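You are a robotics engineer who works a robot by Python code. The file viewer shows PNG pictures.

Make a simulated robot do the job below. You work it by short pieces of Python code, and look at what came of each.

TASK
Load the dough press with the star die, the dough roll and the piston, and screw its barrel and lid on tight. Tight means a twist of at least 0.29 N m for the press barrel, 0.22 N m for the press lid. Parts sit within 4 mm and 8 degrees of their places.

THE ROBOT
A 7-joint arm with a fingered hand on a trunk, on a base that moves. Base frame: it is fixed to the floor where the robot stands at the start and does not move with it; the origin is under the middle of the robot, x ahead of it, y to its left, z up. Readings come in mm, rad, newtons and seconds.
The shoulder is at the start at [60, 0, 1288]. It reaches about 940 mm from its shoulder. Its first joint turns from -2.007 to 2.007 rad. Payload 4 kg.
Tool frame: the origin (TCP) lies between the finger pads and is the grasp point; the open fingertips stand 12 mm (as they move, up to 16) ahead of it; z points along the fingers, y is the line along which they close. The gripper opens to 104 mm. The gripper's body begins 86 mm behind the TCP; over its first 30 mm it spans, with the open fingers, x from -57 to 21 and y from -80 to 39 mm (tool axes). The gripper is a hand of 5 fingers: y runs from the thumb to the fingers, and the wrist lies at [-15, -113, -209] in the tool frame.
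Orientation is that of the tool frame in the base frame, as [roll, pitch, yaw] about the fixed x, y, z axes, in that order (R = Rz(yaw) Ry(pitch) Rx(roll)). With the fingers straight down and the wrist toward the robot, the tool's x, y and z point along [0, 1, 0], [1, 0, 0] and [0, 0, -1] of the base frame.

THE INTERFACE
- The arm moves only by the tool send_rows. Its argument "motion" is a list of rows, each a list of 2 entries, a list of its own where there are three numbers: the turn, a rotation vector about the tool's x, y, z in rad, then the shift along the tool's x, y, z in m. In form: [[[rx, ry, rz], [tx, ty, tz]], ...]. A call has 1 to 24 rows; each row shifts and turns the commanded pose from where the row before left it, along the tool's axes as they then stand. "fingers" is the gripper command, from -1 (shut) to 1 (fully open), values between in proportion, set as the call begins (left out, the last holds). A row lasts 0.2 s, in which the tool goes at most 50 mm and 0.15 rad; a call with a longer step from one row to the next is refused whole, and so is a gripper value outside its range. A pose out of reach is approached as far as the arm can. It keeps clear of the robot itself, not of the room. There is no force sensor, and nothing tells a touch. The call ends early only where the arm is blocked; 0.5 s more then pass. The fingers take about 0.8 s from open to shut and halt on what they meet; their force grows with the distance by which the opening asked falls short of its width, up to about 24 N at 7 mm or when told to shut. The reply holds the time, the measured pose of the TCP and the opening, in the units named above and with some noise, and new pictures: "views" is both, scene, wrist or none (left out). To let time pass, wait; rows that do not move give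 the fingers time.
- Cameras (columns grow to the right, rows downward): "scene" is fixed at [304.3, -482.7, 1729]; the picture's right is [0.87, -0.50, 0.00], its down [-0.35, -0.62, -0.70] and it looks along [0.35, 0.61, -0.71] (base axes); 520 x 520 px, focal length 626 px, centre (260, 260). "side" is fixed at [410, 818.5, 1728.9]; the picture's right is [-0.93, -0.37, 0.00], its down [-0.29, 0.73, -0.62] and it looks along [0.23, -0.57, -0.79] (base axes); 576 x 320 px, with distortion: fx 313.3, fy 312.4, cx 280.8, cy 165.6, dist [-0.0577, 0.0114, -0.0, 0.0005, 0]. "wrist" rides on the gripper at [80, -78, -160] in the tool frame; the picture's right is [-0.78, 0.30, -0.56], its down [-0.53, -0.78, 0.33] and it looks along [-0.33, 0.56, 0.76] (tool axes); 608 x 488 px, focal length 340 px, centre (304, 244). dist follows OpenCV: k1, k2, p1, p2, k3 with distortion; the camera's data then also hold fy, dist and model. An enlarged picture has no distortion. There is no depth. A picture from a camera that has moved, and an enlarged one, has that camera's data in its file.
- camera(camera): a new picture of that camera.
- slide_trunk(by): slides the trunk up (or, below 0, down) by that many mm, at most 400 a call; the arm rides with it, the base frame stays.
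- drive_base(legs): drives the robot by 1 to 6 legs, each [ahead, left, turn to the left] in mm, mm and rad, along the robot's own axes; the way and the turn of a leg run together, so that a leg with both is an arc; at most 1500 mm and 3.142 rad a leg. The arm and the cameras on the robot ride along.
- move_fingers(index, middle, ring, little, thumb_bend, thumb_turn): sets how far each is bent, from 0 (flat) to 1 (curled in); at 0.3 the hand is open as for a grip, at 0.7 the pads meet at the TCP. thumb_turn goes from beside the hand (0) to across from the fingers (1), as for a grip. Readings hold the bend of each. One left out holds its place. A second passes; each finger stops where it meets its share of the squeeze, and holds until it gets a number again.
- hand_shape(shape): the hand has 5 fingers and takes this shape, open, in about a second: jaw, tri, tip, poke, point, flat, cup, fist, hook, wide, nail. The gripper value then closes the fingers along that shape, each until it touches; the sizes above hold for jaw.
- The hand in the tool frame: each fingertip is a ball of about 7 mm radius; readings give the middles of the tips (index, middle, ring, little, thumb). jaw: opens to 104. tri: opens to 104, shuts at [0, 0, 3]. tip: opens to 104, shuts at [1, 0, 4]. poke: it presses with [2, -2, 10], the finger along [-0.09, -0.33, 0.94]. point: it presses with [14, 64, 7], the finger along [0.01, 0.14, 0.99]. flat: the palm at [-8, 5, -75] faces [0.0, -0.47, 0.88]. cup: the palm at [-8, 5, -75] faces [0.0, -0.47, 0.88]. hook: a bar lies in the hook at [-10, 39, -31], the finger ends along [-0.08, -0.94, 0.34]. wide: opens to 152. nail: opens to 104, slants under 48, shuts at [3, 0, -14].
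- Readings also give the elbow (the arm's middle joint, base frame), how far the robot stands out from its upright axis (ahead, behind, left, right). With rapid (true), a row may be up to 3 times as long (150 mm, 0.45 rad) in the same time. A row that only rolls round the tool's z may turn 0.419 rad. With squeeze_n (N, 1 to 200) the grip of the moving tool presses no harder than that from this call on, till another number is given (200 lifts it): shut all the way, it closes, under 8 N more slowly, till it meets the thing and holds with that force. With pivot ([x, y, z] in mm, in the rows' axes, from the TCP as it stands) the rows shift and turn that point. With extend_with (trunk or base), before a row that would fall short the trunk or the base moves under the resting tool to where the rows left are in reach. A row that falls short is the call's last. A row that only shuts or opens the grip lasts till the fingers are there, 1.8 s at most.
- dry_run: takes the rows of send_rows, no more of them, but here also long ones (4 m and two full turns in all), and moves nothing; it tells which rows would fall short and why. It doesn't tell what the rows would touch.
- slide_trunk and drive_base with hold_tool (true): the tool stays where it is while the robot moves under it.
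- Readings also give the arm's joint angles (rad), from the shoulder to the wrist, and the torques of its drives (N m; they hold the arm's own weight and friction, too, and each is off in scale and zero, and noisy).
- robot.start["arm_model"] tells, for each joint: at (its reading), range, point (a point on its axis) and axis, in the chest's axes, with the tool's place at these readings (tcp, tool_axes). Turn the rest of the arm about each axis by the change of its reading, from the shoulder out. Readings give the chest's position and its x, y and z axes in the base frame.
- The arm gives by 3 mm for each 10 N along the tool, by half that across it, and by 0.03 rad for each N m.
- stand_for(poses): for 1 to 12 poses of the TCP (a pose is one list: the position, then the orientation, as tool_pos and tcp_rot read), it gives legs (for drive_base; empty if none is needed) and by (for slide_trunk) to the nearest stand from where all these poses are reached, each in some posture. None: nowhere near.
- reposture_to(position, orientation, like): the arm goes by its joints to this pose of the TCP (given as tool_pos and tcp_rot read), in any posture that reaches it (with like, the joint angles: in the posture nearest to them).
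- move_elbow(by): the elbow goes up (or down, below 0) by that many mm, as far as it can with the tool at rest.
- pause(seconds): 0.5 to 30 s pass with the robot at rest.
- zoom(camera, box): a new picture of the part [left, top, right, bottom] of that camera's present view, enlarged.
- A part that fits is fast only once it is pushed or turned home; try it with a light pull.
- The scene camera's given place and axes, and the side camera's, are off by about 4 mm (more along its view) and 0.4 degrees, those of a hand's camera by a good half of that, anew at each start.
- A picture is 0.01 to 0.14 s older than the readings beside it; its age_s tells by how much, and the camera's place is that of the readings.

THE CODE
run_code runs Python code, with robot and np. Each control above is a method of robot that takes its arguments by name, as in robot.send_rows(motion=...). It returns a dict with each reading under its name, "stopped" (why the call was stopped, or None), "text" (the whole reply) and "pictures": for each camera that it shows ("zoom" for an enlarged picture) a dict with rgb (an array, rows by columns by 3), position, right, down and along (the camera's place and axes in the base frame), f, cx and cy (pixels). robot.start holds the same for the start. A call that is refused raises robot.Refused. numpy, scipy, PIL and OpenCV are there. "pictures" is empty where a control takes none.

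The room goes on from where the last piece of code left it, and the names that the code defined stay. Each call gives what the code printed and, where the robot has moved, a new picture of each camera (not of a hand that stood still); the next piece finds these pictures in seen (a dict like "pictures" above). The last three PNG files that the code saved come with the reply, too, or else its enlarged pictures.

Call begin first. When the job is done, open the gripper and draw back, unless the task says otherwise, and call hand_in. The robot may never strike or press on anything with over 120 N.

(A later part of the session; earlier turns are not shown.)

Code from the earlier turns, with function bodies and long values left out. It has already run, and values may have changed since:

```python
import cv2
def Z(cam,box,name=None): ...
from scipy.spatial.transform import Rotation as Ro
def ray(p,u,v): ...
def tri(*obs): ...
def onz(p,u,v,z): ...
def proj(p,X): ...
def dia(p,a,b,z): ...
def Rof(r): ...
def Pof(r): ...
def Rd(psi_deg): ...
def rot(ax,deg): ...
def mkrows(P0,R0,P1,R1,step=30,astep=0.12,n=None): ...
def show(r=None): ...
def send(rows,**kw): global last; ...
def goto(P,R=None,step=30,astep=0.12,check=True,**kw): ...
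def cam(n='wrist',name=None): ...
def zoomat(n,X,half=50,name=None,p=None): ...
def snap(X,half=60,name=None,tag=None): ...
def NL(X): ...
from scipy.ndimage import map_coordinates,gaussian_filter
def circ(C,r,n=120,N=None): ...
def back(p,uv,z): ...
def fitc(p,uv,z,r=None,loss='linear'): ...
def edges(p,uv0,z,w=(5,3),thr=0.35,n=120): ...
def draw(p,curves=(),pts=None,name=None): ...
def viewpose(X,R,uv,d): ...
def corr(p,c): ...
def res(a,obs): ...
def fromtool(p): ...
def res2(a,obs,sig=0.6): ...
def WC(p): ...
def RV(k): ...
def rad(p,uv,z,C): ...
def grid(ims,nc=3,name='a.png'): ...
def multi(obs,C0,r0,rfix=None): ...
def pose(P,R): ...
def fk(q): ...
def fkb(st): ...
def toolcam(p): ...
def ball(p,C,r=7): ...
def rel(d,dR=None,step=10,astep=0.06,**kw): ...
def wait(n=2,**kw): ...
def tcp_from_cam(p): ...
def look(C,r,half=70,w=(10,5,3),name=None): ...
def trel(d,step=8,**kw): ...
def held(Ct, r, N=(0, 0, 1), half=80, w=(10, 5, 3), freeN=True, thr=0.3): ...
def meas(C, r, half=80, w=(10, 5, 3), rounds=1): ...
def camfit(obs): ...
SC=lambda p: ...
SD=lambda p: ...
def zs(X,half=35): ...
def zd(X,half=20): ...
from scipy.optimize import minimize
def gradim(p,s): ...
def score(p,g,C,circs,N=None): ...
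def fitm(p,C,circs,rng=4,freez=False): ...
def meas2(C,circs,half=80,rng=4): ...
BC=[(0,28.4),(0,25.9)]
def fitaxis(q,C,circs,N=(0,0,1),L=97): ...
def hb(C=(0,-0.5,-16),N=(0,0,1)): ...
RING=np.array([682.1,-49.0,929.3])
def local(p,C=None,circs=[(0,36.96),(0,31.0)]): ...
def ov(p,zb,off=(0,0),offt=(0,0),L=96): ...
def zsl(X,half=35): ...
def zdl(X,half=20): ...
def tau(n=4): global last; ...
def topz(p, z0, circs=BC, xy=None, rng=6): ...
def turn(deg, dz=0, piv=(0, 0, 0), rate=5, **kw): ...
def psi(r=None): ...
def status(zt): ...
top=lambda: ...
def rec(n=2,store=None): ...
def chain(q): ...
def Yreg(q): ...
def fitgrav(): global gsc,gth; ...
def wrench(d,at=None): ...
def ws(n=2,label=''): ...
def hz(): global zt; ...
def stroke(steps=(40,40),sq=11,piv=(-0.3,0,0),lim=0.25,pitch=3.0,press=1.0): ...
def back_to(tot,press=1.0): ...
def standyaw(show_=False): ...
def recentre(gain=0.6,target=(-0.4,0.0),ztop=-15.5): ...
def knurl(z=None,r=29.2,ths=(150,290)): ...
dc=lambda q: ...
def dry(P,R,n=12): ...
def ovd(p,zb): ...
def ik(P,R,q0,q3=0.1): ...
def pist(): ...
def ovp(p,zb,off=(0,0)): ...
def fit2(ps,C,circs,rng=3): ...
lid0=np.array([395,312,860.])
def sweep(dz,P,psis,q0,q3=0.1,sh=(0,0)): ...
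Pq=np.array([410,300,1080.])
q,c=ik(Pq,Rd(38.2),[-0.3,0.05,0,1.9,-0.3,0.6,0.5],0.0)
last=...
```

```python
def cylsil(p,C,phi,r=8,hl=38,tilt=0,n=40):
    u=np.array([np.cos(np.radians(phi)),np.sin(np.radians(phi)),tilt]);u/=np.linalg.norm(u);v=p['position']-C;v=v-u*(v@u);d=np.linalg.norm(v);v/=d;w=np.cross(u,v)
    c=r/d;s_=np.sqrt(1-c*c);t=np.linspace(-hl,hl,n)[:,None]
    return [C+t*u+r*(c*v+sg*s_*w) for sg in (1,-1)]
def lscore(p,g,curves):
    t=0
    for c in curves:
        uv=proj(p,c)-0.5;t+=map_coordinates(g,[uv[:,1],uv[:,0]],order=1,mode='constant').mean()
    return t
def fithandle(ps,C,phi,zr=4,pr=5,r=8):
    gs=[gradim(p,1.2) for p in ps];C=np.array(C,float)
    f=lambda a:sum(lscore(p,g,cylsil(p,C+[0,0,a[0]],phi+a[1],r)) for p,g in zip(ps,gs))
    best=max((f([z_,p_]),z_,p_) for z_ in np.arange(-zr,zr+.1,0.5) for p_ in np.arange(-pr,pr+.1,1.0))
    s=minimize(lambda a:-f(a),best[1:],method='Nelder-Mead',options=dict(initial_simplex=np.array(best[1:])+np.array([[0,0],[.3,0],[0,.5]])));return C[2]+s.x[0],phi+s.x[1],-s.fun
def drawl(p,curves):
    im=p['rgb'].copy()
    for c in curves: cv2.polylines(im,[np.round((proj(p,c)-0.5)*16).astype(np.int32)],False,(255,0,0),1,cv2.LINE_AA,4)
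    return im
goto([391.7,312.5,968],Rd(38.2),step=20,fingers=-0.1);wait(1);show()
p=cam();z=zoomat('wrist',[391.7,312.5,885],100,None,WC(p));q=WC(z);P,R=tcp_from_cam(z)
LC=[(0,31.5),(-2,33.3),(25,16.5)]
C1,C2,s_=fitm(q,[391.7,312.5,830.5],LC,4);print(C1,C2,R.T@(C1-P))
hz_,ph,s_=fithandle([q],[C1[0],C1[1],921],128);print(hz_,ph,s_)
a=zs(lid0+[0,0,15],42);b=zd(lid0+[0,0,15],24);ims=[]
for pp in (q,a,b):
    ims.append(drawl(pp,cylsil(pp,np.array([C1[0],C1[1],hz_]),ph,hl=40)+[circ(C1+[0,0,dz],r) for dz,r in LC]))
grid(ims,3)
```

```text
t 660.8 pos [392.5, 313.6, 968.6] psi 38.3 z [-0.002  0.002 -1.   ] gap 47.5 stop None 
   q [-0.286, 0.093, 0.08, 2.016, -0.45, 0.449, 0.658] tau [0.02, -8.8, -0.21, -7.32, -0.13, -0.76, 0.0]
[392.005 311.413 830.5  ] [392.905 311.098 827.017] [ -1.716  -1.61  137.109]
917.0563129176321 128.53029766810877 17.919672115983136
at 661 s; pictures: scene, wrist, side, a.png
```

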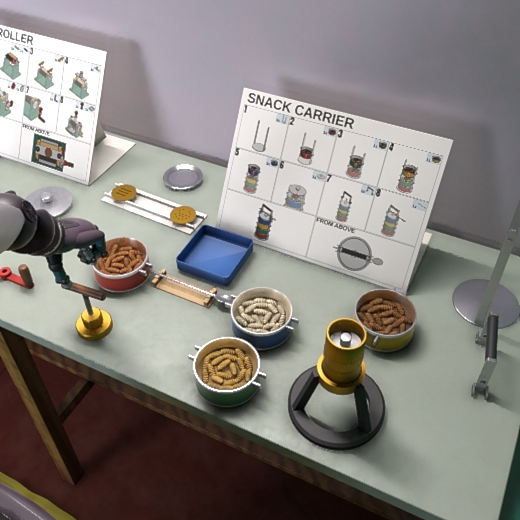

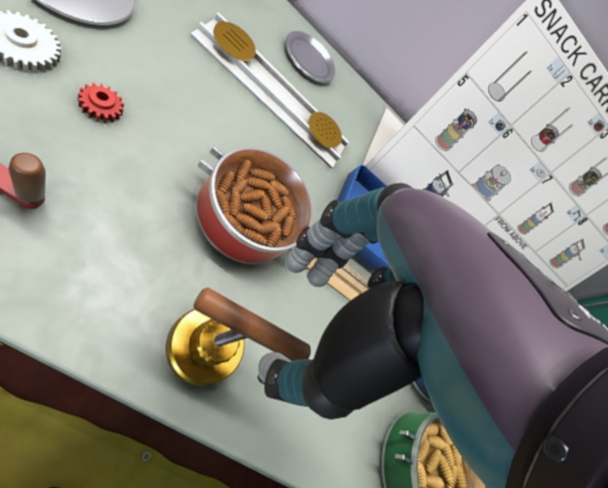

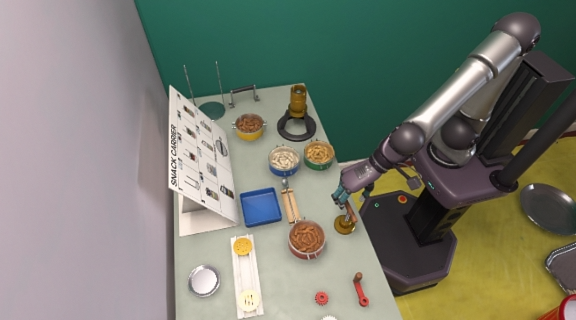

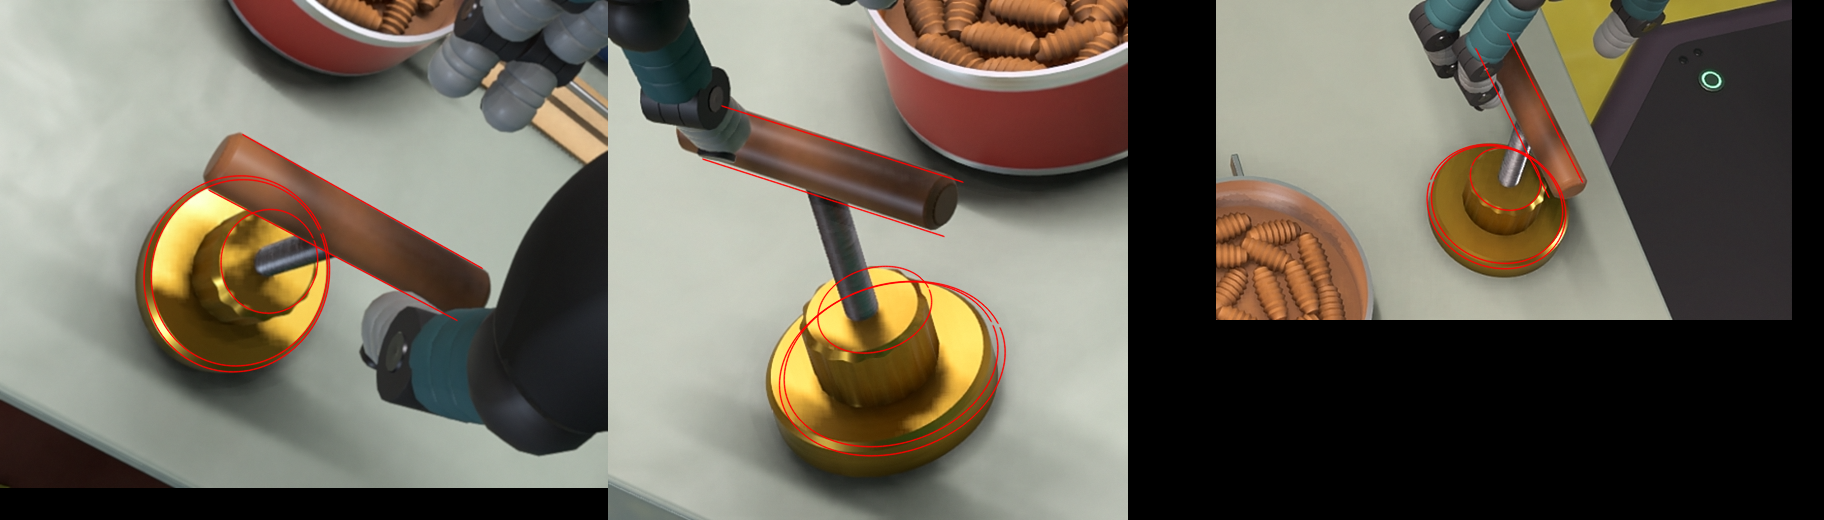

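```python
trel([-1.2,-1.3,25],step=9);wait(1,fingers=-0.3)
p=cam();z=zoomat('wrist',[391.7,312.5,885],100,None,WC(p));q=WC(z);P,R=tcp_from_cam(z)
C1,C2,s_=fitm(q,[391.7,312,830.5],LC,3);e=R.T@(C1+[0,0,86.5]-P);print(C1,C2,e,last['tool_pos'])
trel([np.clip(e[0],-1.5,1.5)*0.7,np.clip(e[1],-1.5,1.5)*0.7,e[2]-2.5],step=6);wait(1);w=ws(2)
def grip(sq):
    wait(3,fingers=-1,squeeze_n=sq);g0=99
    for i in range(8):
        if abs(last['finger_gap']-g0)<0.8: break
        g0=last['finger_gap'];wait(2)
    print('gap',last['finger_gap'],[last['fingertips'][i] for i in (0,1,4)])
grip(7);grip(13);w=ws(2)
q0=toolcam(Z('wrist',[150,225,370,401]));a0=zs(lid0+[0,0,15],42)
rel([0,0,15],step=4);wait(2);w=ws(3)
q1=toolcam(Z('wrist',[150,225,370,401]))
LCt=[(0,31.5),(2,33.3),(-25,16.5)];ims=[]
for q in (q0,q1):
    C1,C2,s_=fitm(q,[0,0,89],LCt,5);print(C1,C2);ims.append(draw(q,[circ(C1+[0,0,dz],r) for dz,r in LCt]))
grid(ims+[a0,zs(lid0+[0,0,15],42)],2)
```

```text
[392.684 311.179 830.5  ] [393.434 310.933 827.955] [ 1.453 -0.16  25.824] [393.3, 310.7, 942.5]
 psi 38.3 F [-0.2  0.3  0.3] M [-0.1   0.03 -0.04] gap 37.1
gap 10.1 [[8.3, 11.2, 4.6], [-9.0, 9.9, 3.8], [-0.6, -13.9, 2.7]]
gap 8.4 [[9.2, 10.2, 4.2], [-9.8, 8.6, 4.0], [-0.6, -13.9, 2.7]]
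 psi 38.3 F [-0.   0.3  2.3] M [-0.05  0.   -0.03] gap 8.4
 psi 38.3 F [-0.3 -0.1  2.8] M [ 0.02 -0.05 -0.03] gap 8.6
[ 0.068 -1.031 89.   ] [-0.104 -0.905 89.58 ]
[ 0.547 -2.129 89.   ] [ 0.242 -1.942 90.023]
at 675 s; pictures: scene, wrist, side, a.png
```

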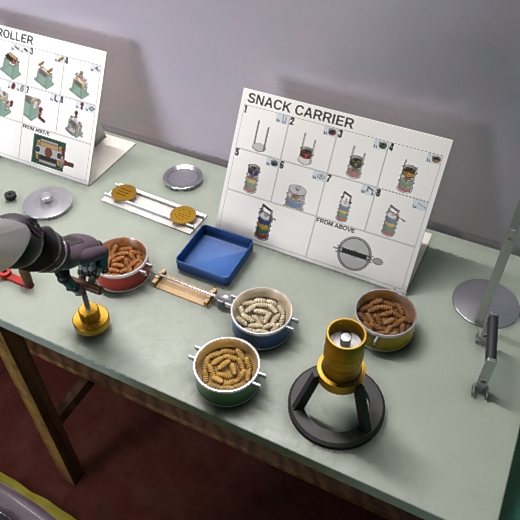

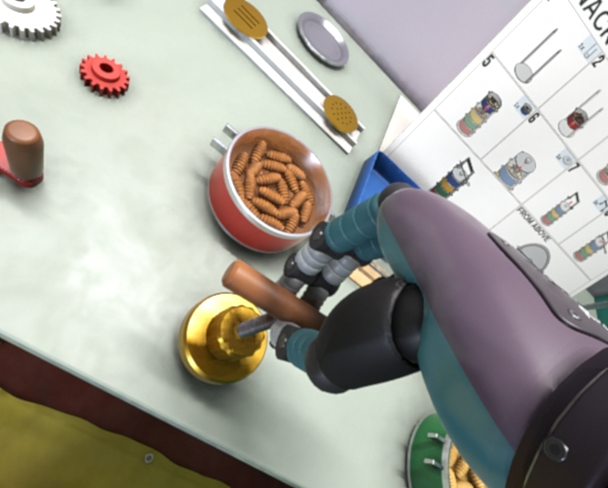

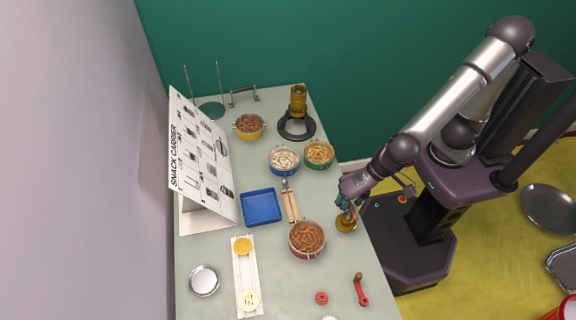

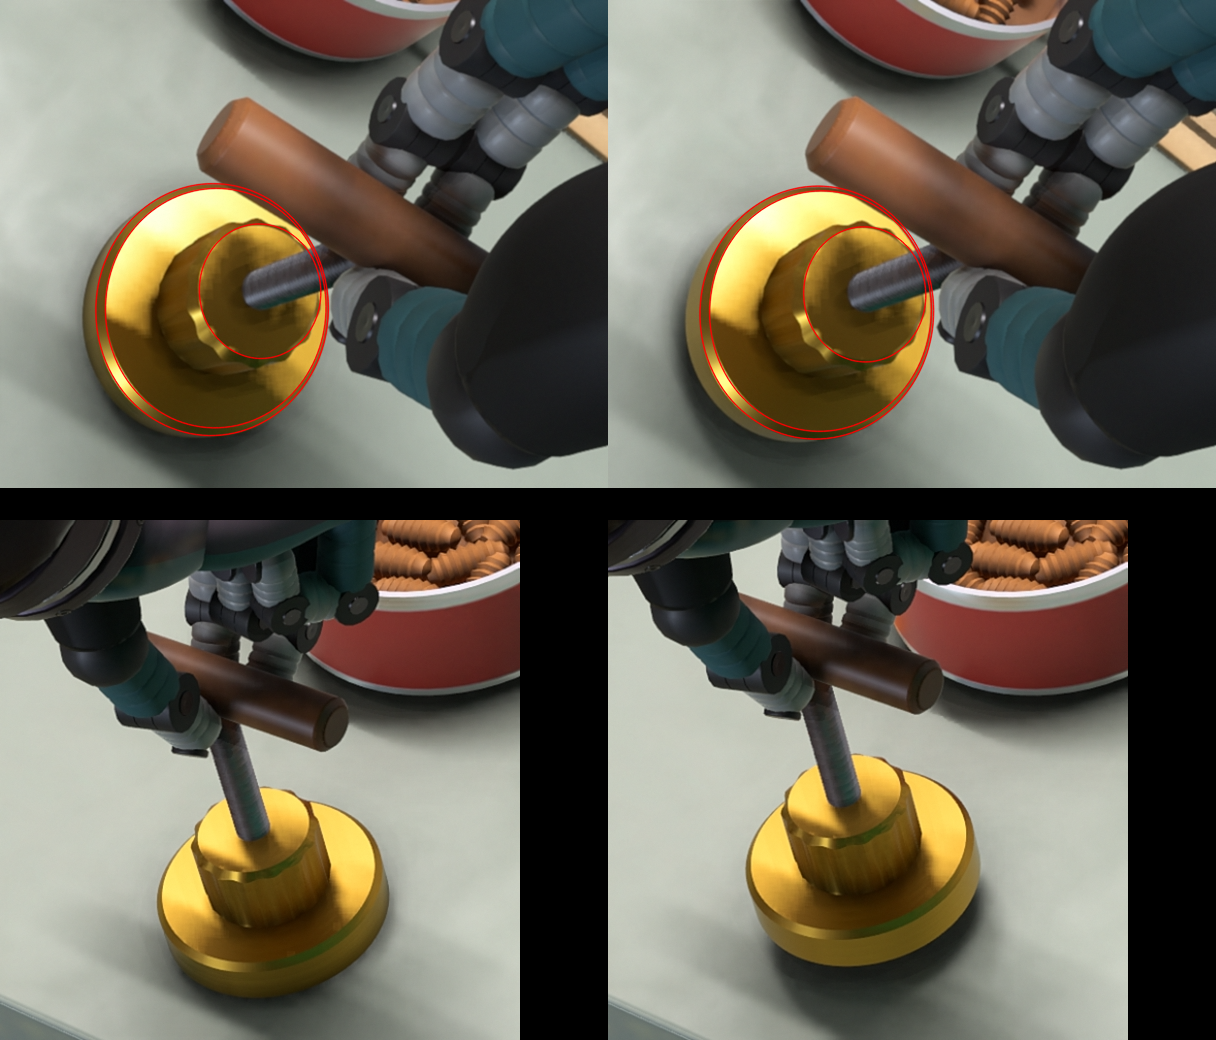

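```python
rel([15,-5,200],step=20);show()
goto([560,130,1155],Rd(38),step=20);show()
last=robot.slide_trunk(by=140,hold_tool=True);show()
goto([682,-49,1160],Rd(60),step=20);show()
print(dry([682,-49,1150],Rd(110)))
goto([682,-49,1150],Rd(110),astep=0.1);wait(1);show();print(NL(np.array(last['elbow'])),last['chest position'])
R=Rof(last);ax=R.T@np.array([0,0,-1.])
print(robot.dry_run(motion=[[[0,0,0],[0,0,0.04]]]+[[list(map(float,ax*np.radians(9))),[0,0,0]]]*20)['text'][:200])
q1=toolcam(Z('wrist',[150,225,370,401]));C1,C2,s_=fitm(q1,[0,-2,89],LCt,5);print(C1,C2)
grid([draw(q1,[circ(C1+[0,0,dz],r) for dz,r in LCt]),zsl([*RING[:2],1050],50),zdl([*RING[:2],1060],25)],3)
```

```text
t 677.3 pos [406.8, 306.9, 1135.1] psi 38.3 z [-0.001  0.003 -1.   ] gap 8.5 stop None 
   q [-0.237, -0.04, 0.08, 1.649, -0.194, 0.909, 0.332] tau [-0.39, -9.68, -0.16, -9.58, -0.17, -1.03, 0.01]
t 681.1 pos [559.0, 130.5, 1154.1] psi 37.8 z [ 0.01  -0.001 -1.   ] gap 8.3 stop None 
   q [0.065, 0.042, -0.295, 1.515, 0.298, 0.995, -0.494] tau [-1.06, -10.87, -0.1, -8.98, 0.44, -1.12, 0.12]
t 683.8 pos [558.8, 130.6, 1153.8] psi 37.9 z [ 0.004 -0.002 -1.   ] gap 9.0 stop None 
   q [0.031, 0.122, -0.342, 1.845, 0.492, 0.627, -0.73] tau [-0.08, -11.04, -0.5, -8.18, 0.51, -0.93, 0.06]
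t 686.6 pos [682.6, -48.5, 1160.0] psi 59.8 z [ 0.003  0.    -1.   ] gap 9.0 stop None 
   q [0.616, 0.564, -0.326, 1.253, 0.843, 1.274, -1.543] tau [0.23, -18.18, -0.97, -8.34, 1.13, 0.14, 0.03]
every row is in reach
t 689.6 pos [682.2, -48.6, 1149.7] psi 110.2 z [-0.004  0.002 -1.   ] gap 7.9 stop None 
   q [0.712, 0.883, -0.185, 0.726, 0.702, 1.885, -2.066] tau [-0.41, -22.75, -0.27, -7.28, 0.91, 0.65, 0.09]
[ 287.822 -284.173 1369.2  ] [78.6, -79.5, 1148.7]
every row is in reach
fingertips at the last pose, as now bent (base frame): [[693.0, -55.0, 1107.0], [678.0, -60.0, 1107.0], [657.0, -53.0, 1176.0], [645.0, -56.0, 1180.0], [679.0, -36.0, 1108.0]]
[-1.721 -1.44  89.   ] [-1.523 -1.643 88.234]
at 690 s; pictures: scene, wrist, side, a.png
```

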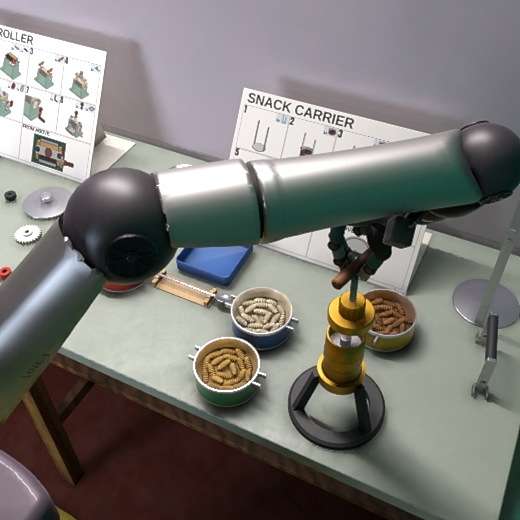

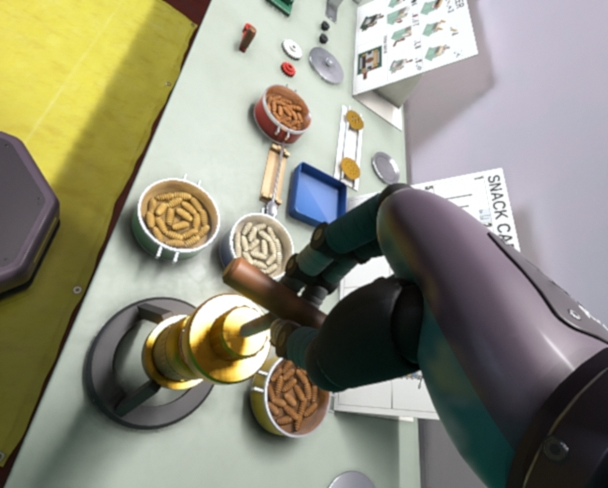

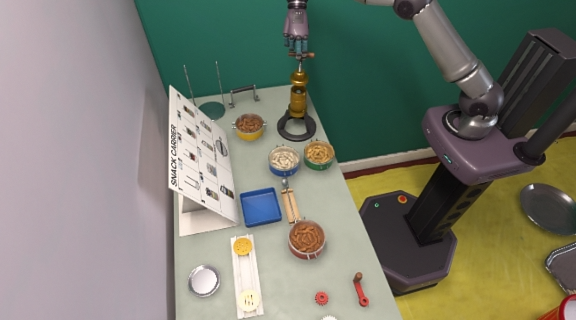

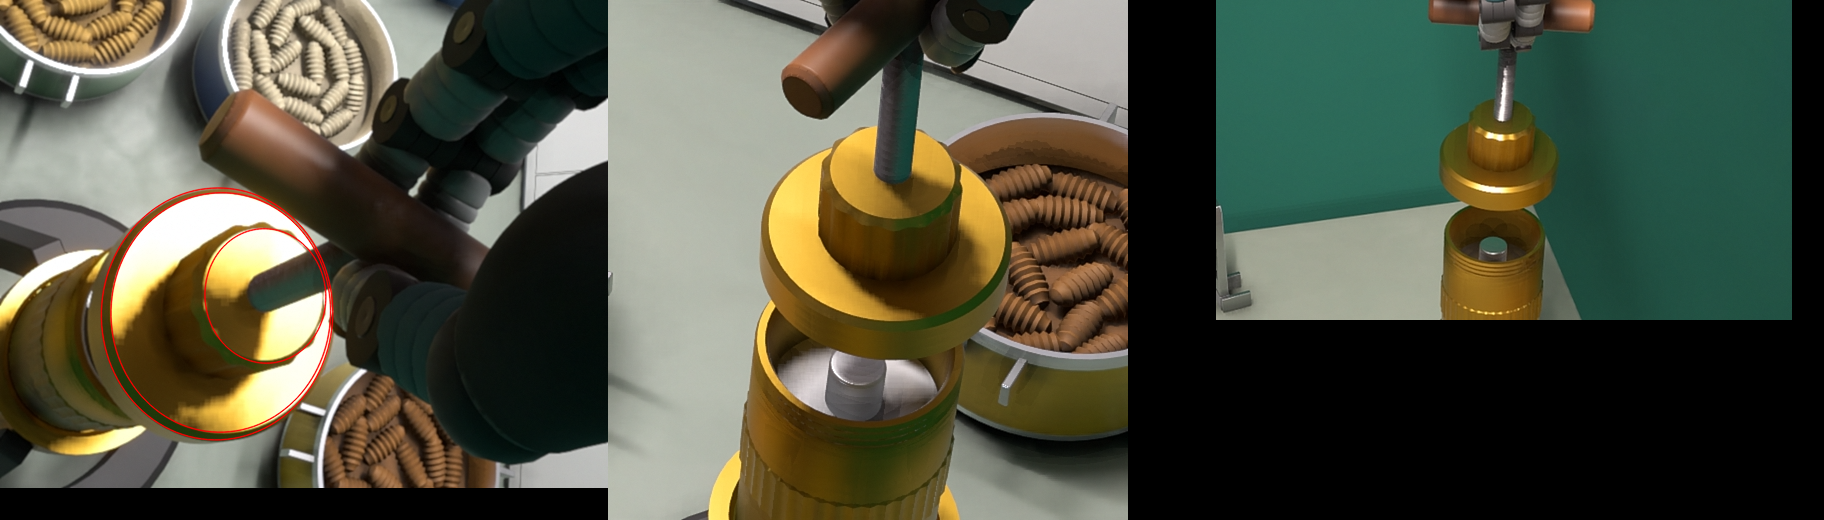

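```python
a=zsl([*RING[:2],1040],38);b=zdl([*RING[:2],1045],16)
Cb=fit2([a,b],[*RING[:2],1013.5],BC,1.5);print('barrel',Cb)
rel([0,0,-26],step=7);wait(2);show()
def lidfit(z0,dims=None):
    a=zsl([*RING[:2],z0+5],36);b=zdl([*RING[:2],z0+10],15);ps=[a,b];gs=[gradim(p,0.9) for p in ps]
    C=fit2(ps,[*RING[:2],z0],LM,3)
    def f(x): return -sum(score(p,g,x[:3],LM,[x[3]/40,x[4]/40,1]) for p,g in zip(ps,gs))
    x=np.r_[C,0,0];s=minimize(f,x,method='Nelder-Mead',options=dict(initial_simplex=np.vstack([x,x+np.eye(5)*0.4]),xatol=.01));x=s.x
    print('cap top',x[:3],'off',x[:2]-Cb[:2],'lean deg',np.degrees(x[3:]/40),'level fit',C)
    N=np.array([x[3]/40,x[4]/40,1]);return x,[draw(p,[circ(x[:3]+N*dz,r,N=N) for dz,r in LM]) for p in ps],ps
LM=[(0,31.5),(-2,33.2),(-14.5,33.2),(25,16.3)]
x,ims,ps=lidfit(Pof(last)[2]-89)
grid(ims+ps,2)
```

```text
barrel [ 682.283  -48.358 1013.694]
t 691.6 pos [681.4, -47.8, 1124.2] psi 110.2 z [-0.003  0.    -1.   ] gap 7.9 stop None 
   q [0.707, 0.887, -0.183, 0.792, 0.689, 1.826, -2.107] tau [-0.36, -22.63, -0.44, -7.46, 0.91, 0.72, 0.05]
cap top [ 681.815  -51.362 1040.26 ] off [-0.469 -3.005] lean deg [-0.742  1.401] level fit [ 681.88   -51.152 1040.239]
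at 692 s; pictures: scene, wrist, side, a.png
```

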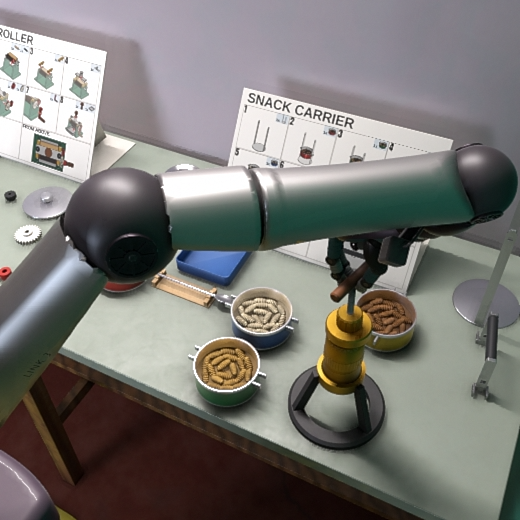

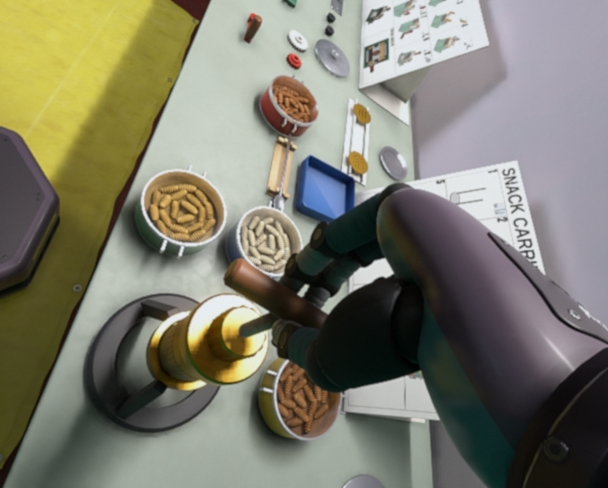

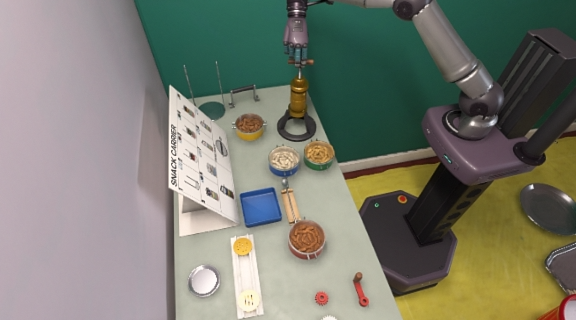

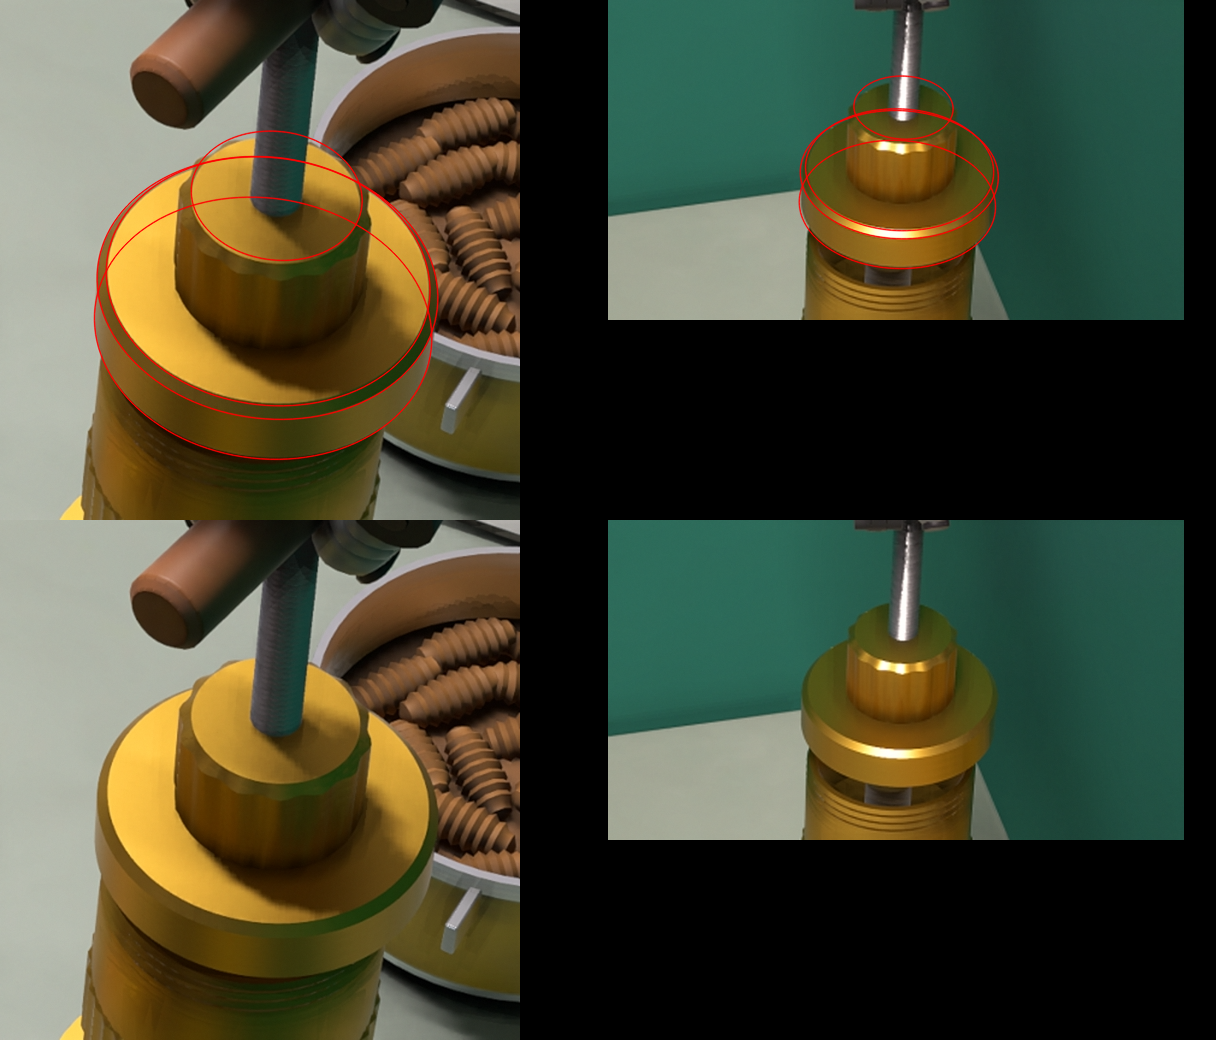

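```python
gs=[gradim(p,0.8) for p in ps]
def f(x):
    M=[(0,x[5]),(-x[6],x[7]),(-x[8],x[7]),(x[9],x[10])];return -sum(score(p,g,x[:3],M,[x[3]/40,x[4]/40,1]) for p,g in zip(ps,gs))
x0=np.r_[681.9,-51.2,1040.2,0,0,31.1,1.8,32.8,14.3,23,16.3]
for it in range(3):
    s=minimize(f,x0,method='Nelder-Mead',options=dict(initial_simplex=np.vstack([x0,x0+np.eye(11)*0.3]),xatol=.01,maxiter=4000));x0=s.x
print(x0,np.degrees(x0[3:5]/40));LM=[(0,x0[5]),(-x0[6],x0[7]),(-x0[8],x0[7]),(x0[9],x0[10])]
d=Cb[:2]-x0[:2]
rel([d[0],d[1],-9],step=4);wait(2);show()
x,ims,ps=lidfit(Pof(last)[2]-84)
grid(ims,2)
```

```text
[ 681.793  -51.374 1040.387   -0.404    1.232   31.197    2.21    33.081   14.517   23.114   16.1  ] [-0.579  1.765]
t 693.1 pos [682.8, -45.8, 1115.8] psi 110.2 z [-0.004  0.002 -1.   ] gap 7.8 stop None 
   q [0.702, 0.89, -0.182, 0.812, 0.688, 1.805, -2.115] tau [-0.3, -23.15, -0.31, -7.16, 0.84, 0.64, 0.02]
cap top [ 682.009  -48.881 1032.315] off [-0.274 -0.523] lean deg [-0.757  1.787] level fit [ 681.938  -48.429 1032.204]
at 693 s; pictures: scene, wrist, side, a.png
```

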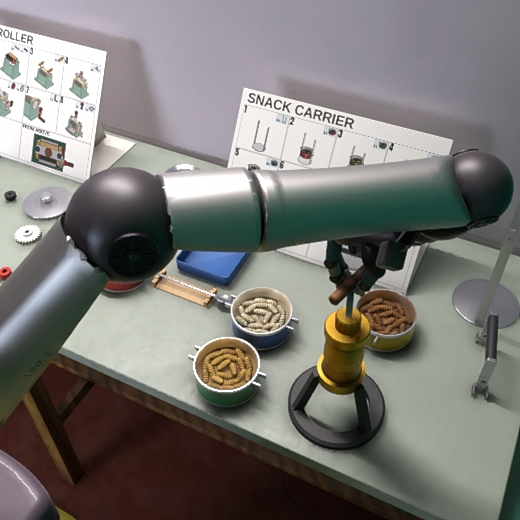

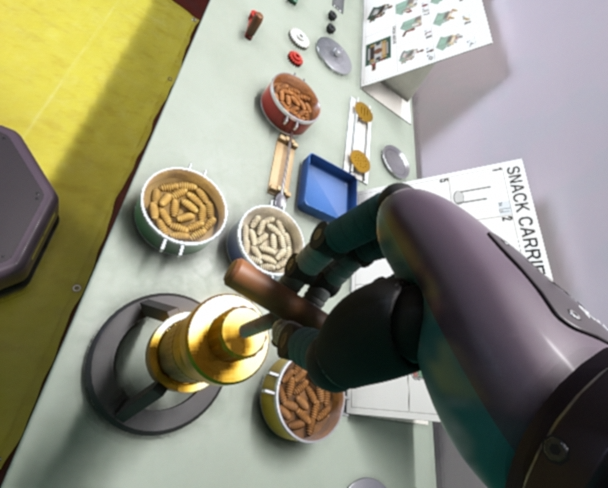

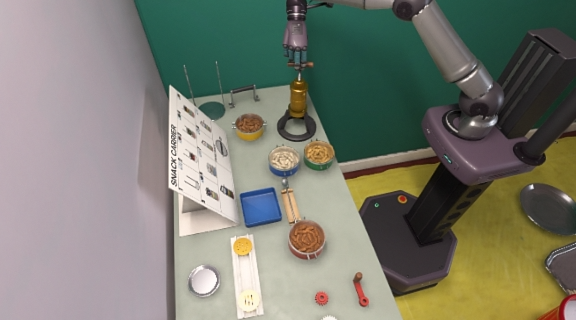

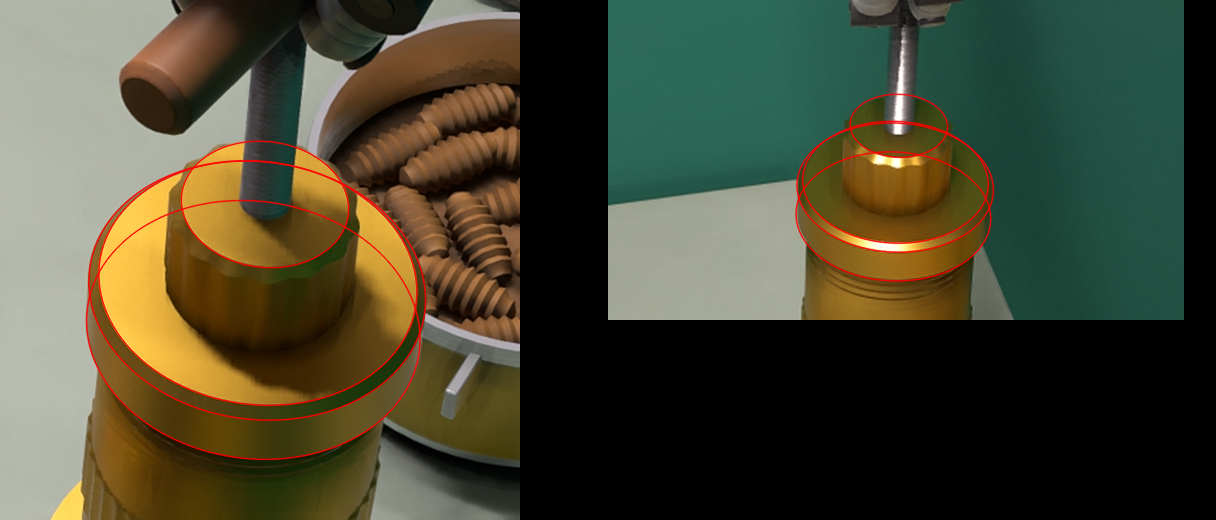

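```python
def level(x,gain=1.0):
    N=np.array([x[3]/40,x[4]/40,1]);N/=np.linalg.norm(N);rv=np.cross(N,[0,0,1])*gain;bot=x[:3]-14.5*N
    R=Rof(last);d=np.r_[Cb[:2]-bot[:2],0]*0.9
    send([[list(map(float,R.T@rv/2)),list(map(float,R.T@d/2000))]]*2,pivot=[0,0,98.]);wait(2)
level(x);show();x,ims,ps=lidfit(x[2]);w=ws(2)
d=Cb[:2]-(x[:2]-14.5*x[3:]/40);print(d);rel([d[0]*0.8,d[1]*0.8,0])
for i in range(5):
    rel([0,0,-2]);w=ws(2);x,ims2,ps=lidfit(x[2]-1)
    if w[2]<-2: break
grid(ims+ims2,2)
```

```text
t 694.4 pos [683.9, -46.6, 1116.7] psi 110.3 z [-0.016  0.032 -0.999] gap 7.8 stop None 
   q [0.723, 0.909, -0.169, 0.785, 0.707, 1.829, -2.114] tau [-0.47, -22.9, -0.36, -7.33, 0.9, 0.7, 0.07]
cap top [ 682.703  -48.57  1032.523] off [ 0.419 -0.213] lean deg [-0.28   0.235] level fit [ 682.661  -48.506 1032.499]
 psi 110.3 F [0.2 0.1 2.7] M [-0.01  0.07  0.04] gap 7.6
[-0.49   0.272]
 psi 110.3 F [-0.1  0.2  2.5] M [-0.01  0.02 -0.  ] gap 8.5
cap top [ 684.562  -47.807 1031.827] off [2.279 0.55 ] lean deg [-2.023 -0.739] level fit [ 684.205  -48.029 1031.701]
 psi 110.3 F [ 0.9 -0.3  2.9] M [0.04 0.19 0.11] gap 8.4
cap top [ 684.743  -47.627 1029.954] off [2.46  0.731] lean deg [-2.231 -1.138] level fit [ 684.25   -47.99  1029.918]
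 psi 110.3 F [-0.9 -0.2  3.5] M [-0.02 -0.3  -0.14] gap 7.6
cap top [ 682.367  -48.256 1028.225] off [0.084 0.101] lean deg [-0.011 -0.009] level fit [ 682.367  -48.255 1028.221]
 psi 110.2 F [ 0.8 -0.6  1.8] M [0.06 0.26 0.15] gap 6.9
cap top [ 682.359  -48.262 1028.235] off [0.076 0.095] lean deg [-0.004 -0.009] level fit [ 682.358  -48.261 1028.23 ]
 psi 110.3 F [ 0.4  1.5 -0.1] M [0.06 0.12 0.07] gap 6.6
cap top [ 682.363  -48.258 1028.232] off [0.08 0.1 ] lean deg [-0.001 -0.   ] level fit [ 682.363  -48.251 1028.225]
at 704 s; pictures: scene, wrist, side, a.png
```

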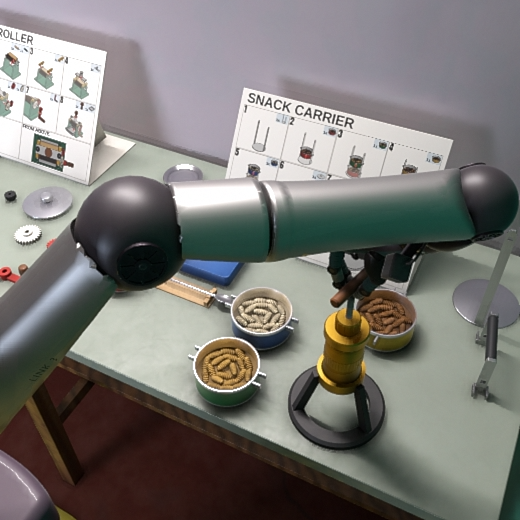

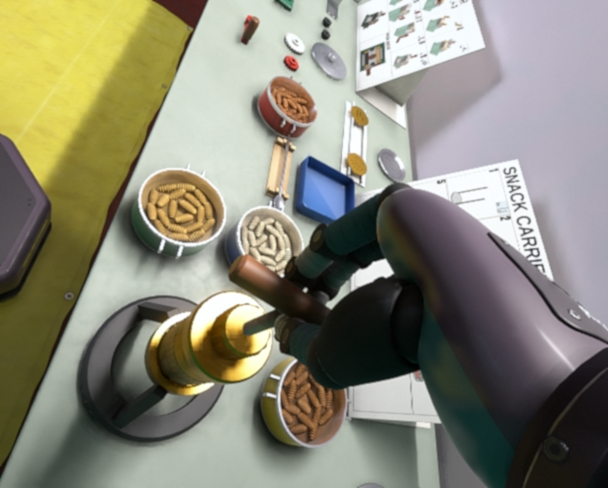

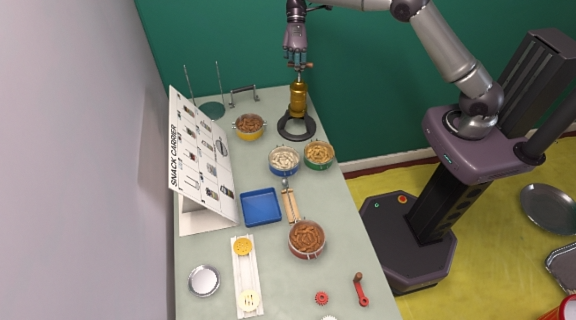

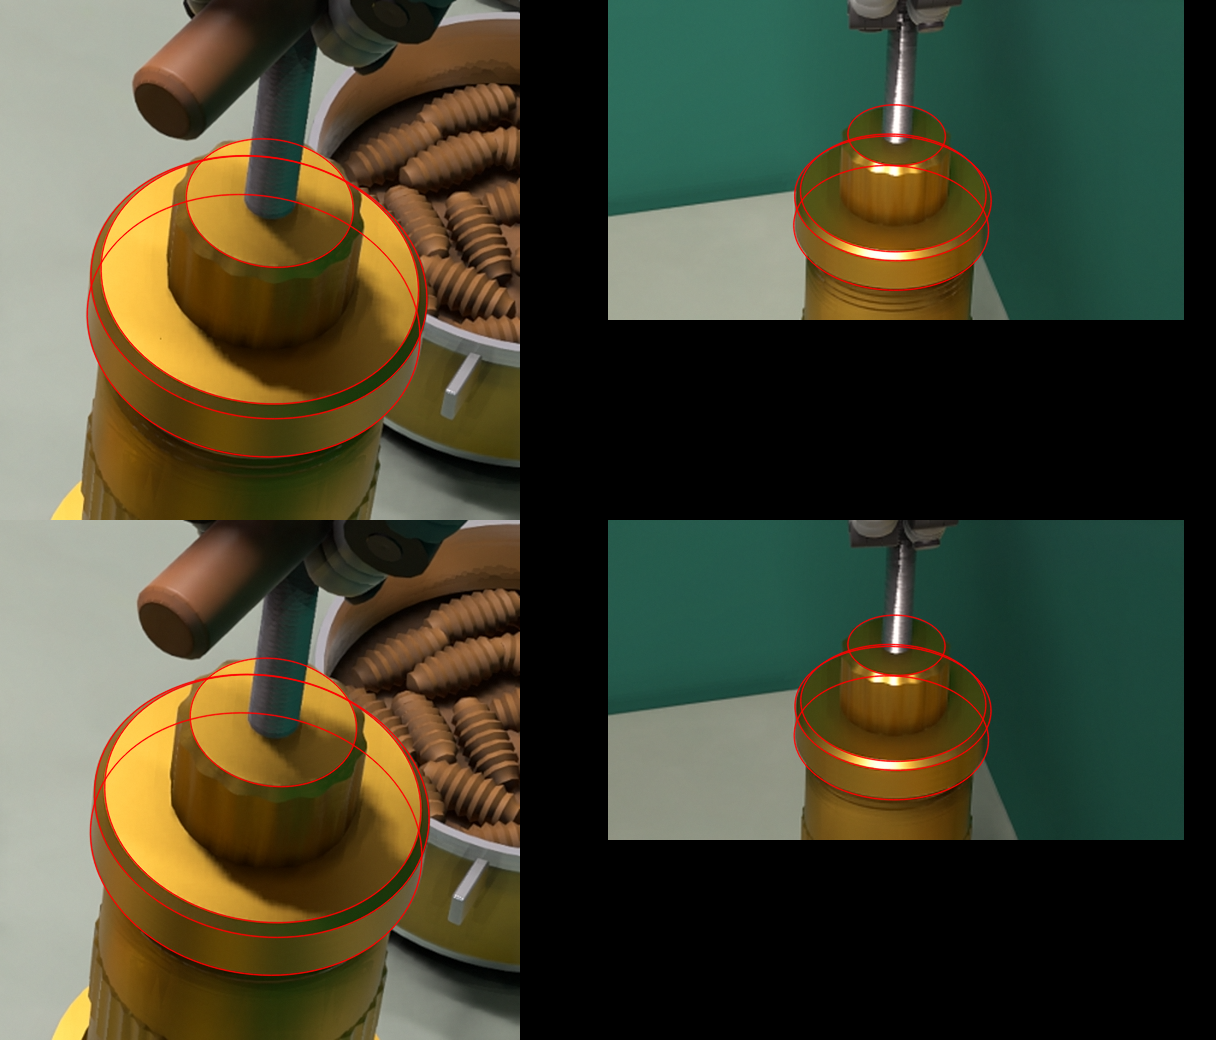

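```python
def lidz(z0,rng=2.5):
    a=zsl([*RING[:2],1028],36);b=zdl([*RING[:2],1033],15);zz=np.arange(z0-rng,z0+rng,0.05)
    gs=[gradim(p,0.8) for p in (a,b)];s_=[sum(score(p,g,[682.36,-48.26,z],LM) for p,g in zip((a,b),gs)) for z in zz];z=zz[int(np.argmax(s_))]
    print('   cap top z %.2f'%z);return z,a,b
def axis_in_tool(zc):
    p=cam();z=zoomat('wrist',[*RING[:2],zc+30],90,None,WC(p));q=WC(z);P,R=tcp_from_cam(z)
    C1,C2,s_=fitm(q,[*RING[:2],zc],LM,3);e=R.T@(C1+[0,0,84]-P);print('   axis at handle level, in tool',e.round(1),'world',C1.round(1),'tilt',R[:,2].round(3));return e,draw(q,[circ(C1+[0,0,dz],r) for dz,r in LM])
zl_=1028.2;e,im=axis_in_tool(zl_);print(last['fingertips']);ims=[]
piv=np.array([np.clip(e[0],-3,3),np.clip(e[1],-3,3),0])
for i in range(3):
    turn(20,3*20/360,piv=piv);w=ws(2);zl_,a,b=lidz(zl_);ims.append(a)
    if w[5]<-0.25: break
e,im2=axis_in_tool(zl_)
grid(ims+[im,im2],3)
```

```text
axis at handle level, in tool [ 1.3 -0.2 -6.7] world [ 682.9  -48.7 1028.2] tilt [-0.015  0.032 -0.999]
[[8.4, 8.1, 3.2], [-8.3, 5.8, 3.0], [-24.9, -4.0, -64.9], [-37.0, -5.2, -70.2], [0.8, -10.3, 1.9]]
 psi 90.4 F [-0.5  0.8  1.5] M [0.09 0.39 0.18] gap 5.3
   cap top z 1028.15
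 psi 70.1 F [-1.   0.6  1.8] M [0.13 0.25 0.15] gap 5.3
   cap top z 1027.95
 psi 50.1 F [-0.3  0.2  4.4] M [ 0.03 -0.06 -0.04] gap 4.6
   cap top z 1027.80
   axis at handle level, in tool [ 0.2  0.4 -6.5] world [ 682.7  -48.9 1027.8] tilt [ 0.014  0.03  -0.999]
at 711 s; pictures: scene, wrist, side, a.png
```

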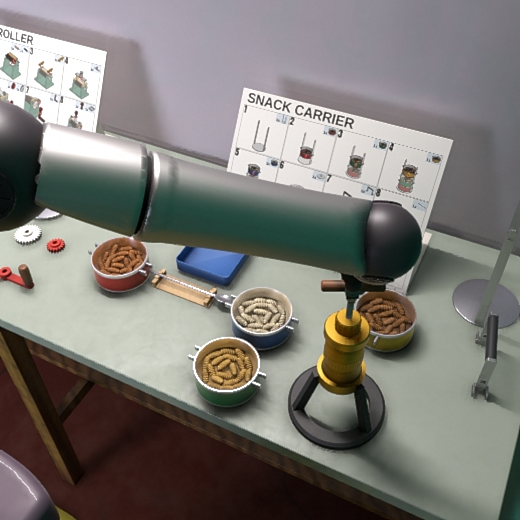

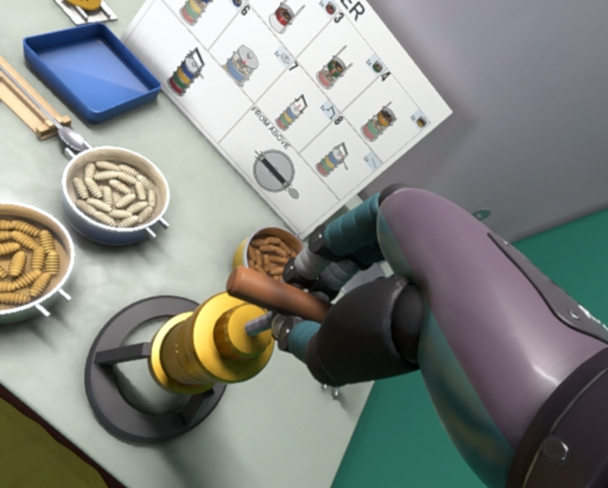

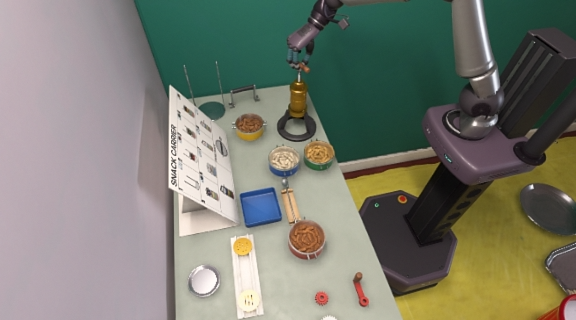

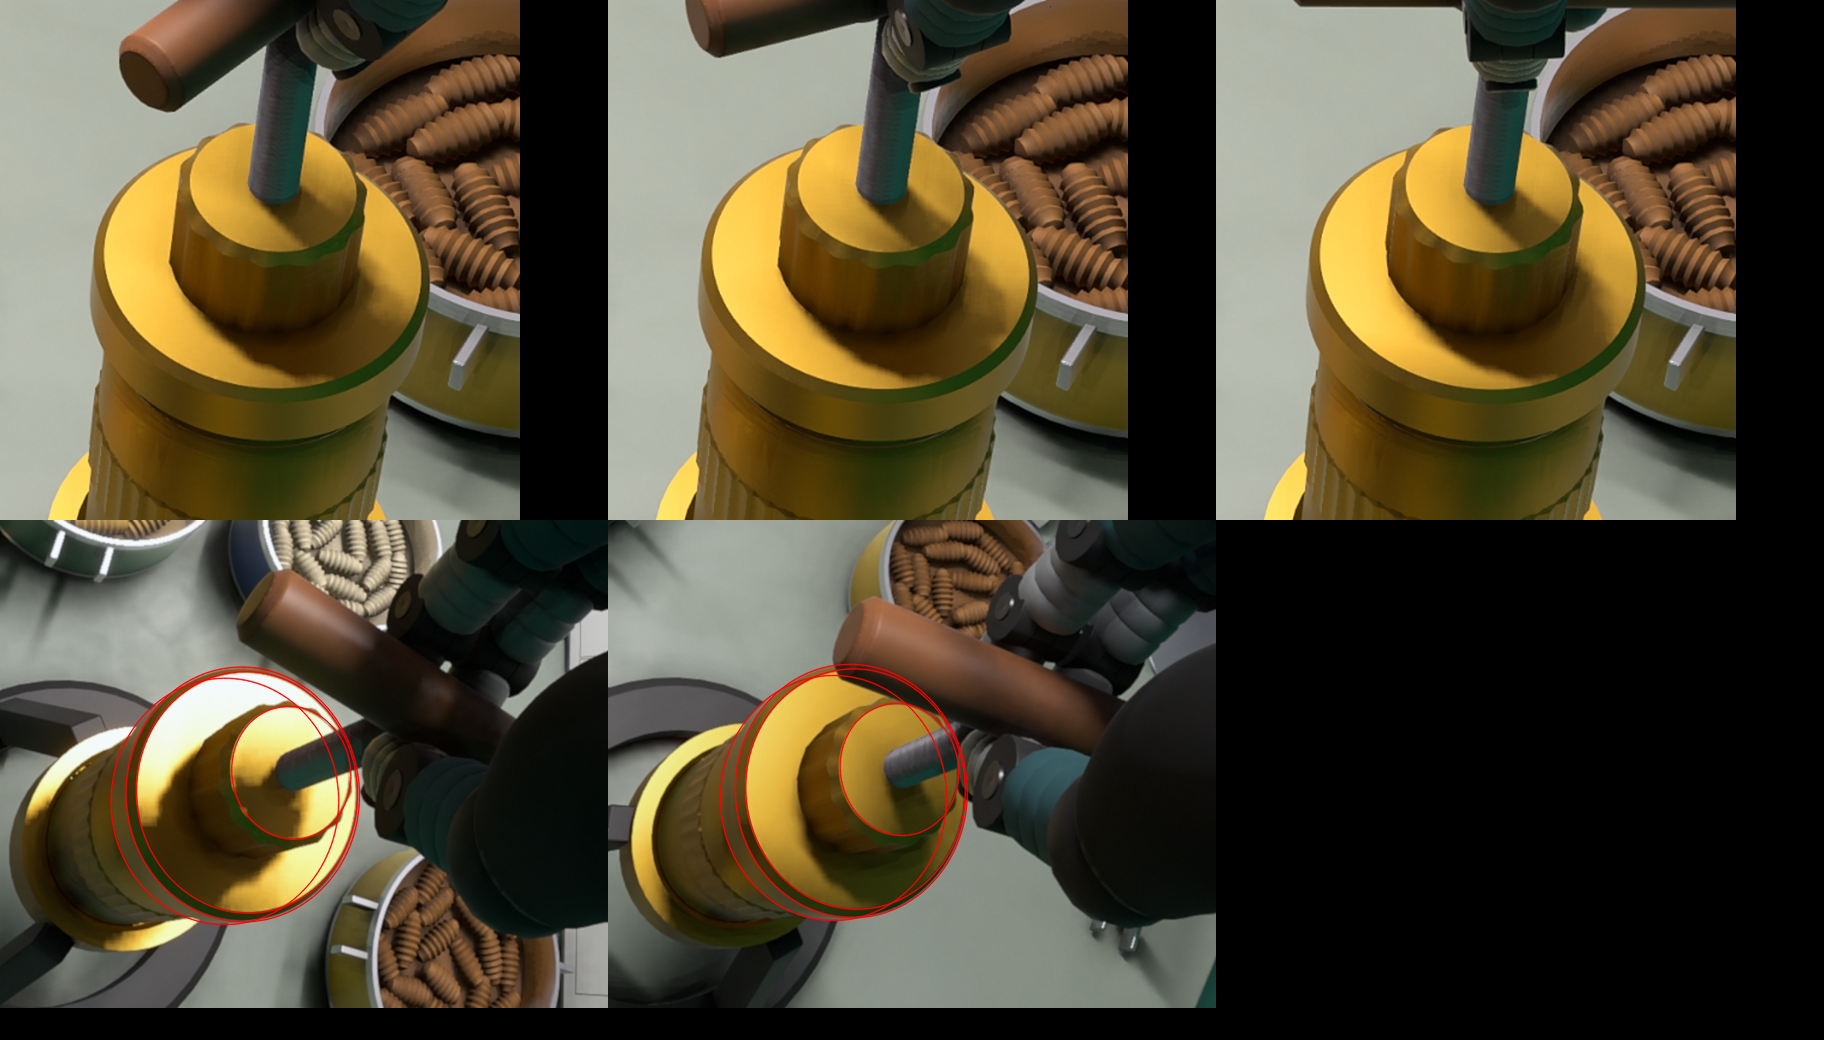

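```python
wait(3,fingers=-0.1,squeeze_n=200);zl_,a,b=lidz(zl_)
goto([682.5,-48.8,zl_+86.5+25],Rd(55),step=8);wait(1)
def handle(phi0,pr=20):
    p=cam();z=zoomat('wrist',[*RING[:2],zl_+60],100,None,WC(p));q=WC(z);P,R=tcp_from_cam(z)
    C1,C2,s_=fitm(q,[*RING[:2],zl_],LM,3)
    hz_,ph,s_=fithandle([q],[C1[0],C1[1],zl_+87],phi0,zr=3,pr=pr)
    H=np.array([C1[0],C1[1],hz_]);e=R.T@(H-P);ps_=np.degrees(np.arctan2(R[1,1],R[0,1]))
    print('   handle z-cap %.1f'%(hz_-zl_),'dir %.1f'%ph,'hand x dir %.1f'%(ps_+90),'in tool',e.round(1),'score %.1f'%s_,'tilt',R[:,2].round(3))
    return e,ph-90-ps_,drawl(q,cylsil(q,H,ph,hl=39)+[circ(C1+[0,0,dz],r) for dz,r in LM])
e,dpsi,im=handle(148);w=ws(3)
grid([im,a,b],3)
```

```text
cap top z 1027.80
   handle z-cap 85.9 dir 149.7 hand x dir 145.1 in tool [-0.6 -0.2 25.5] score 18.1 tilt [ 0.004 -0.001 -1.   ]
 psi 55.2 F [-0.2  0.1 -0.5] M [ 0.   -0.05 -0.03] gap 46.5
at 716 s; pictures: scene, wrist, side, a.png
```

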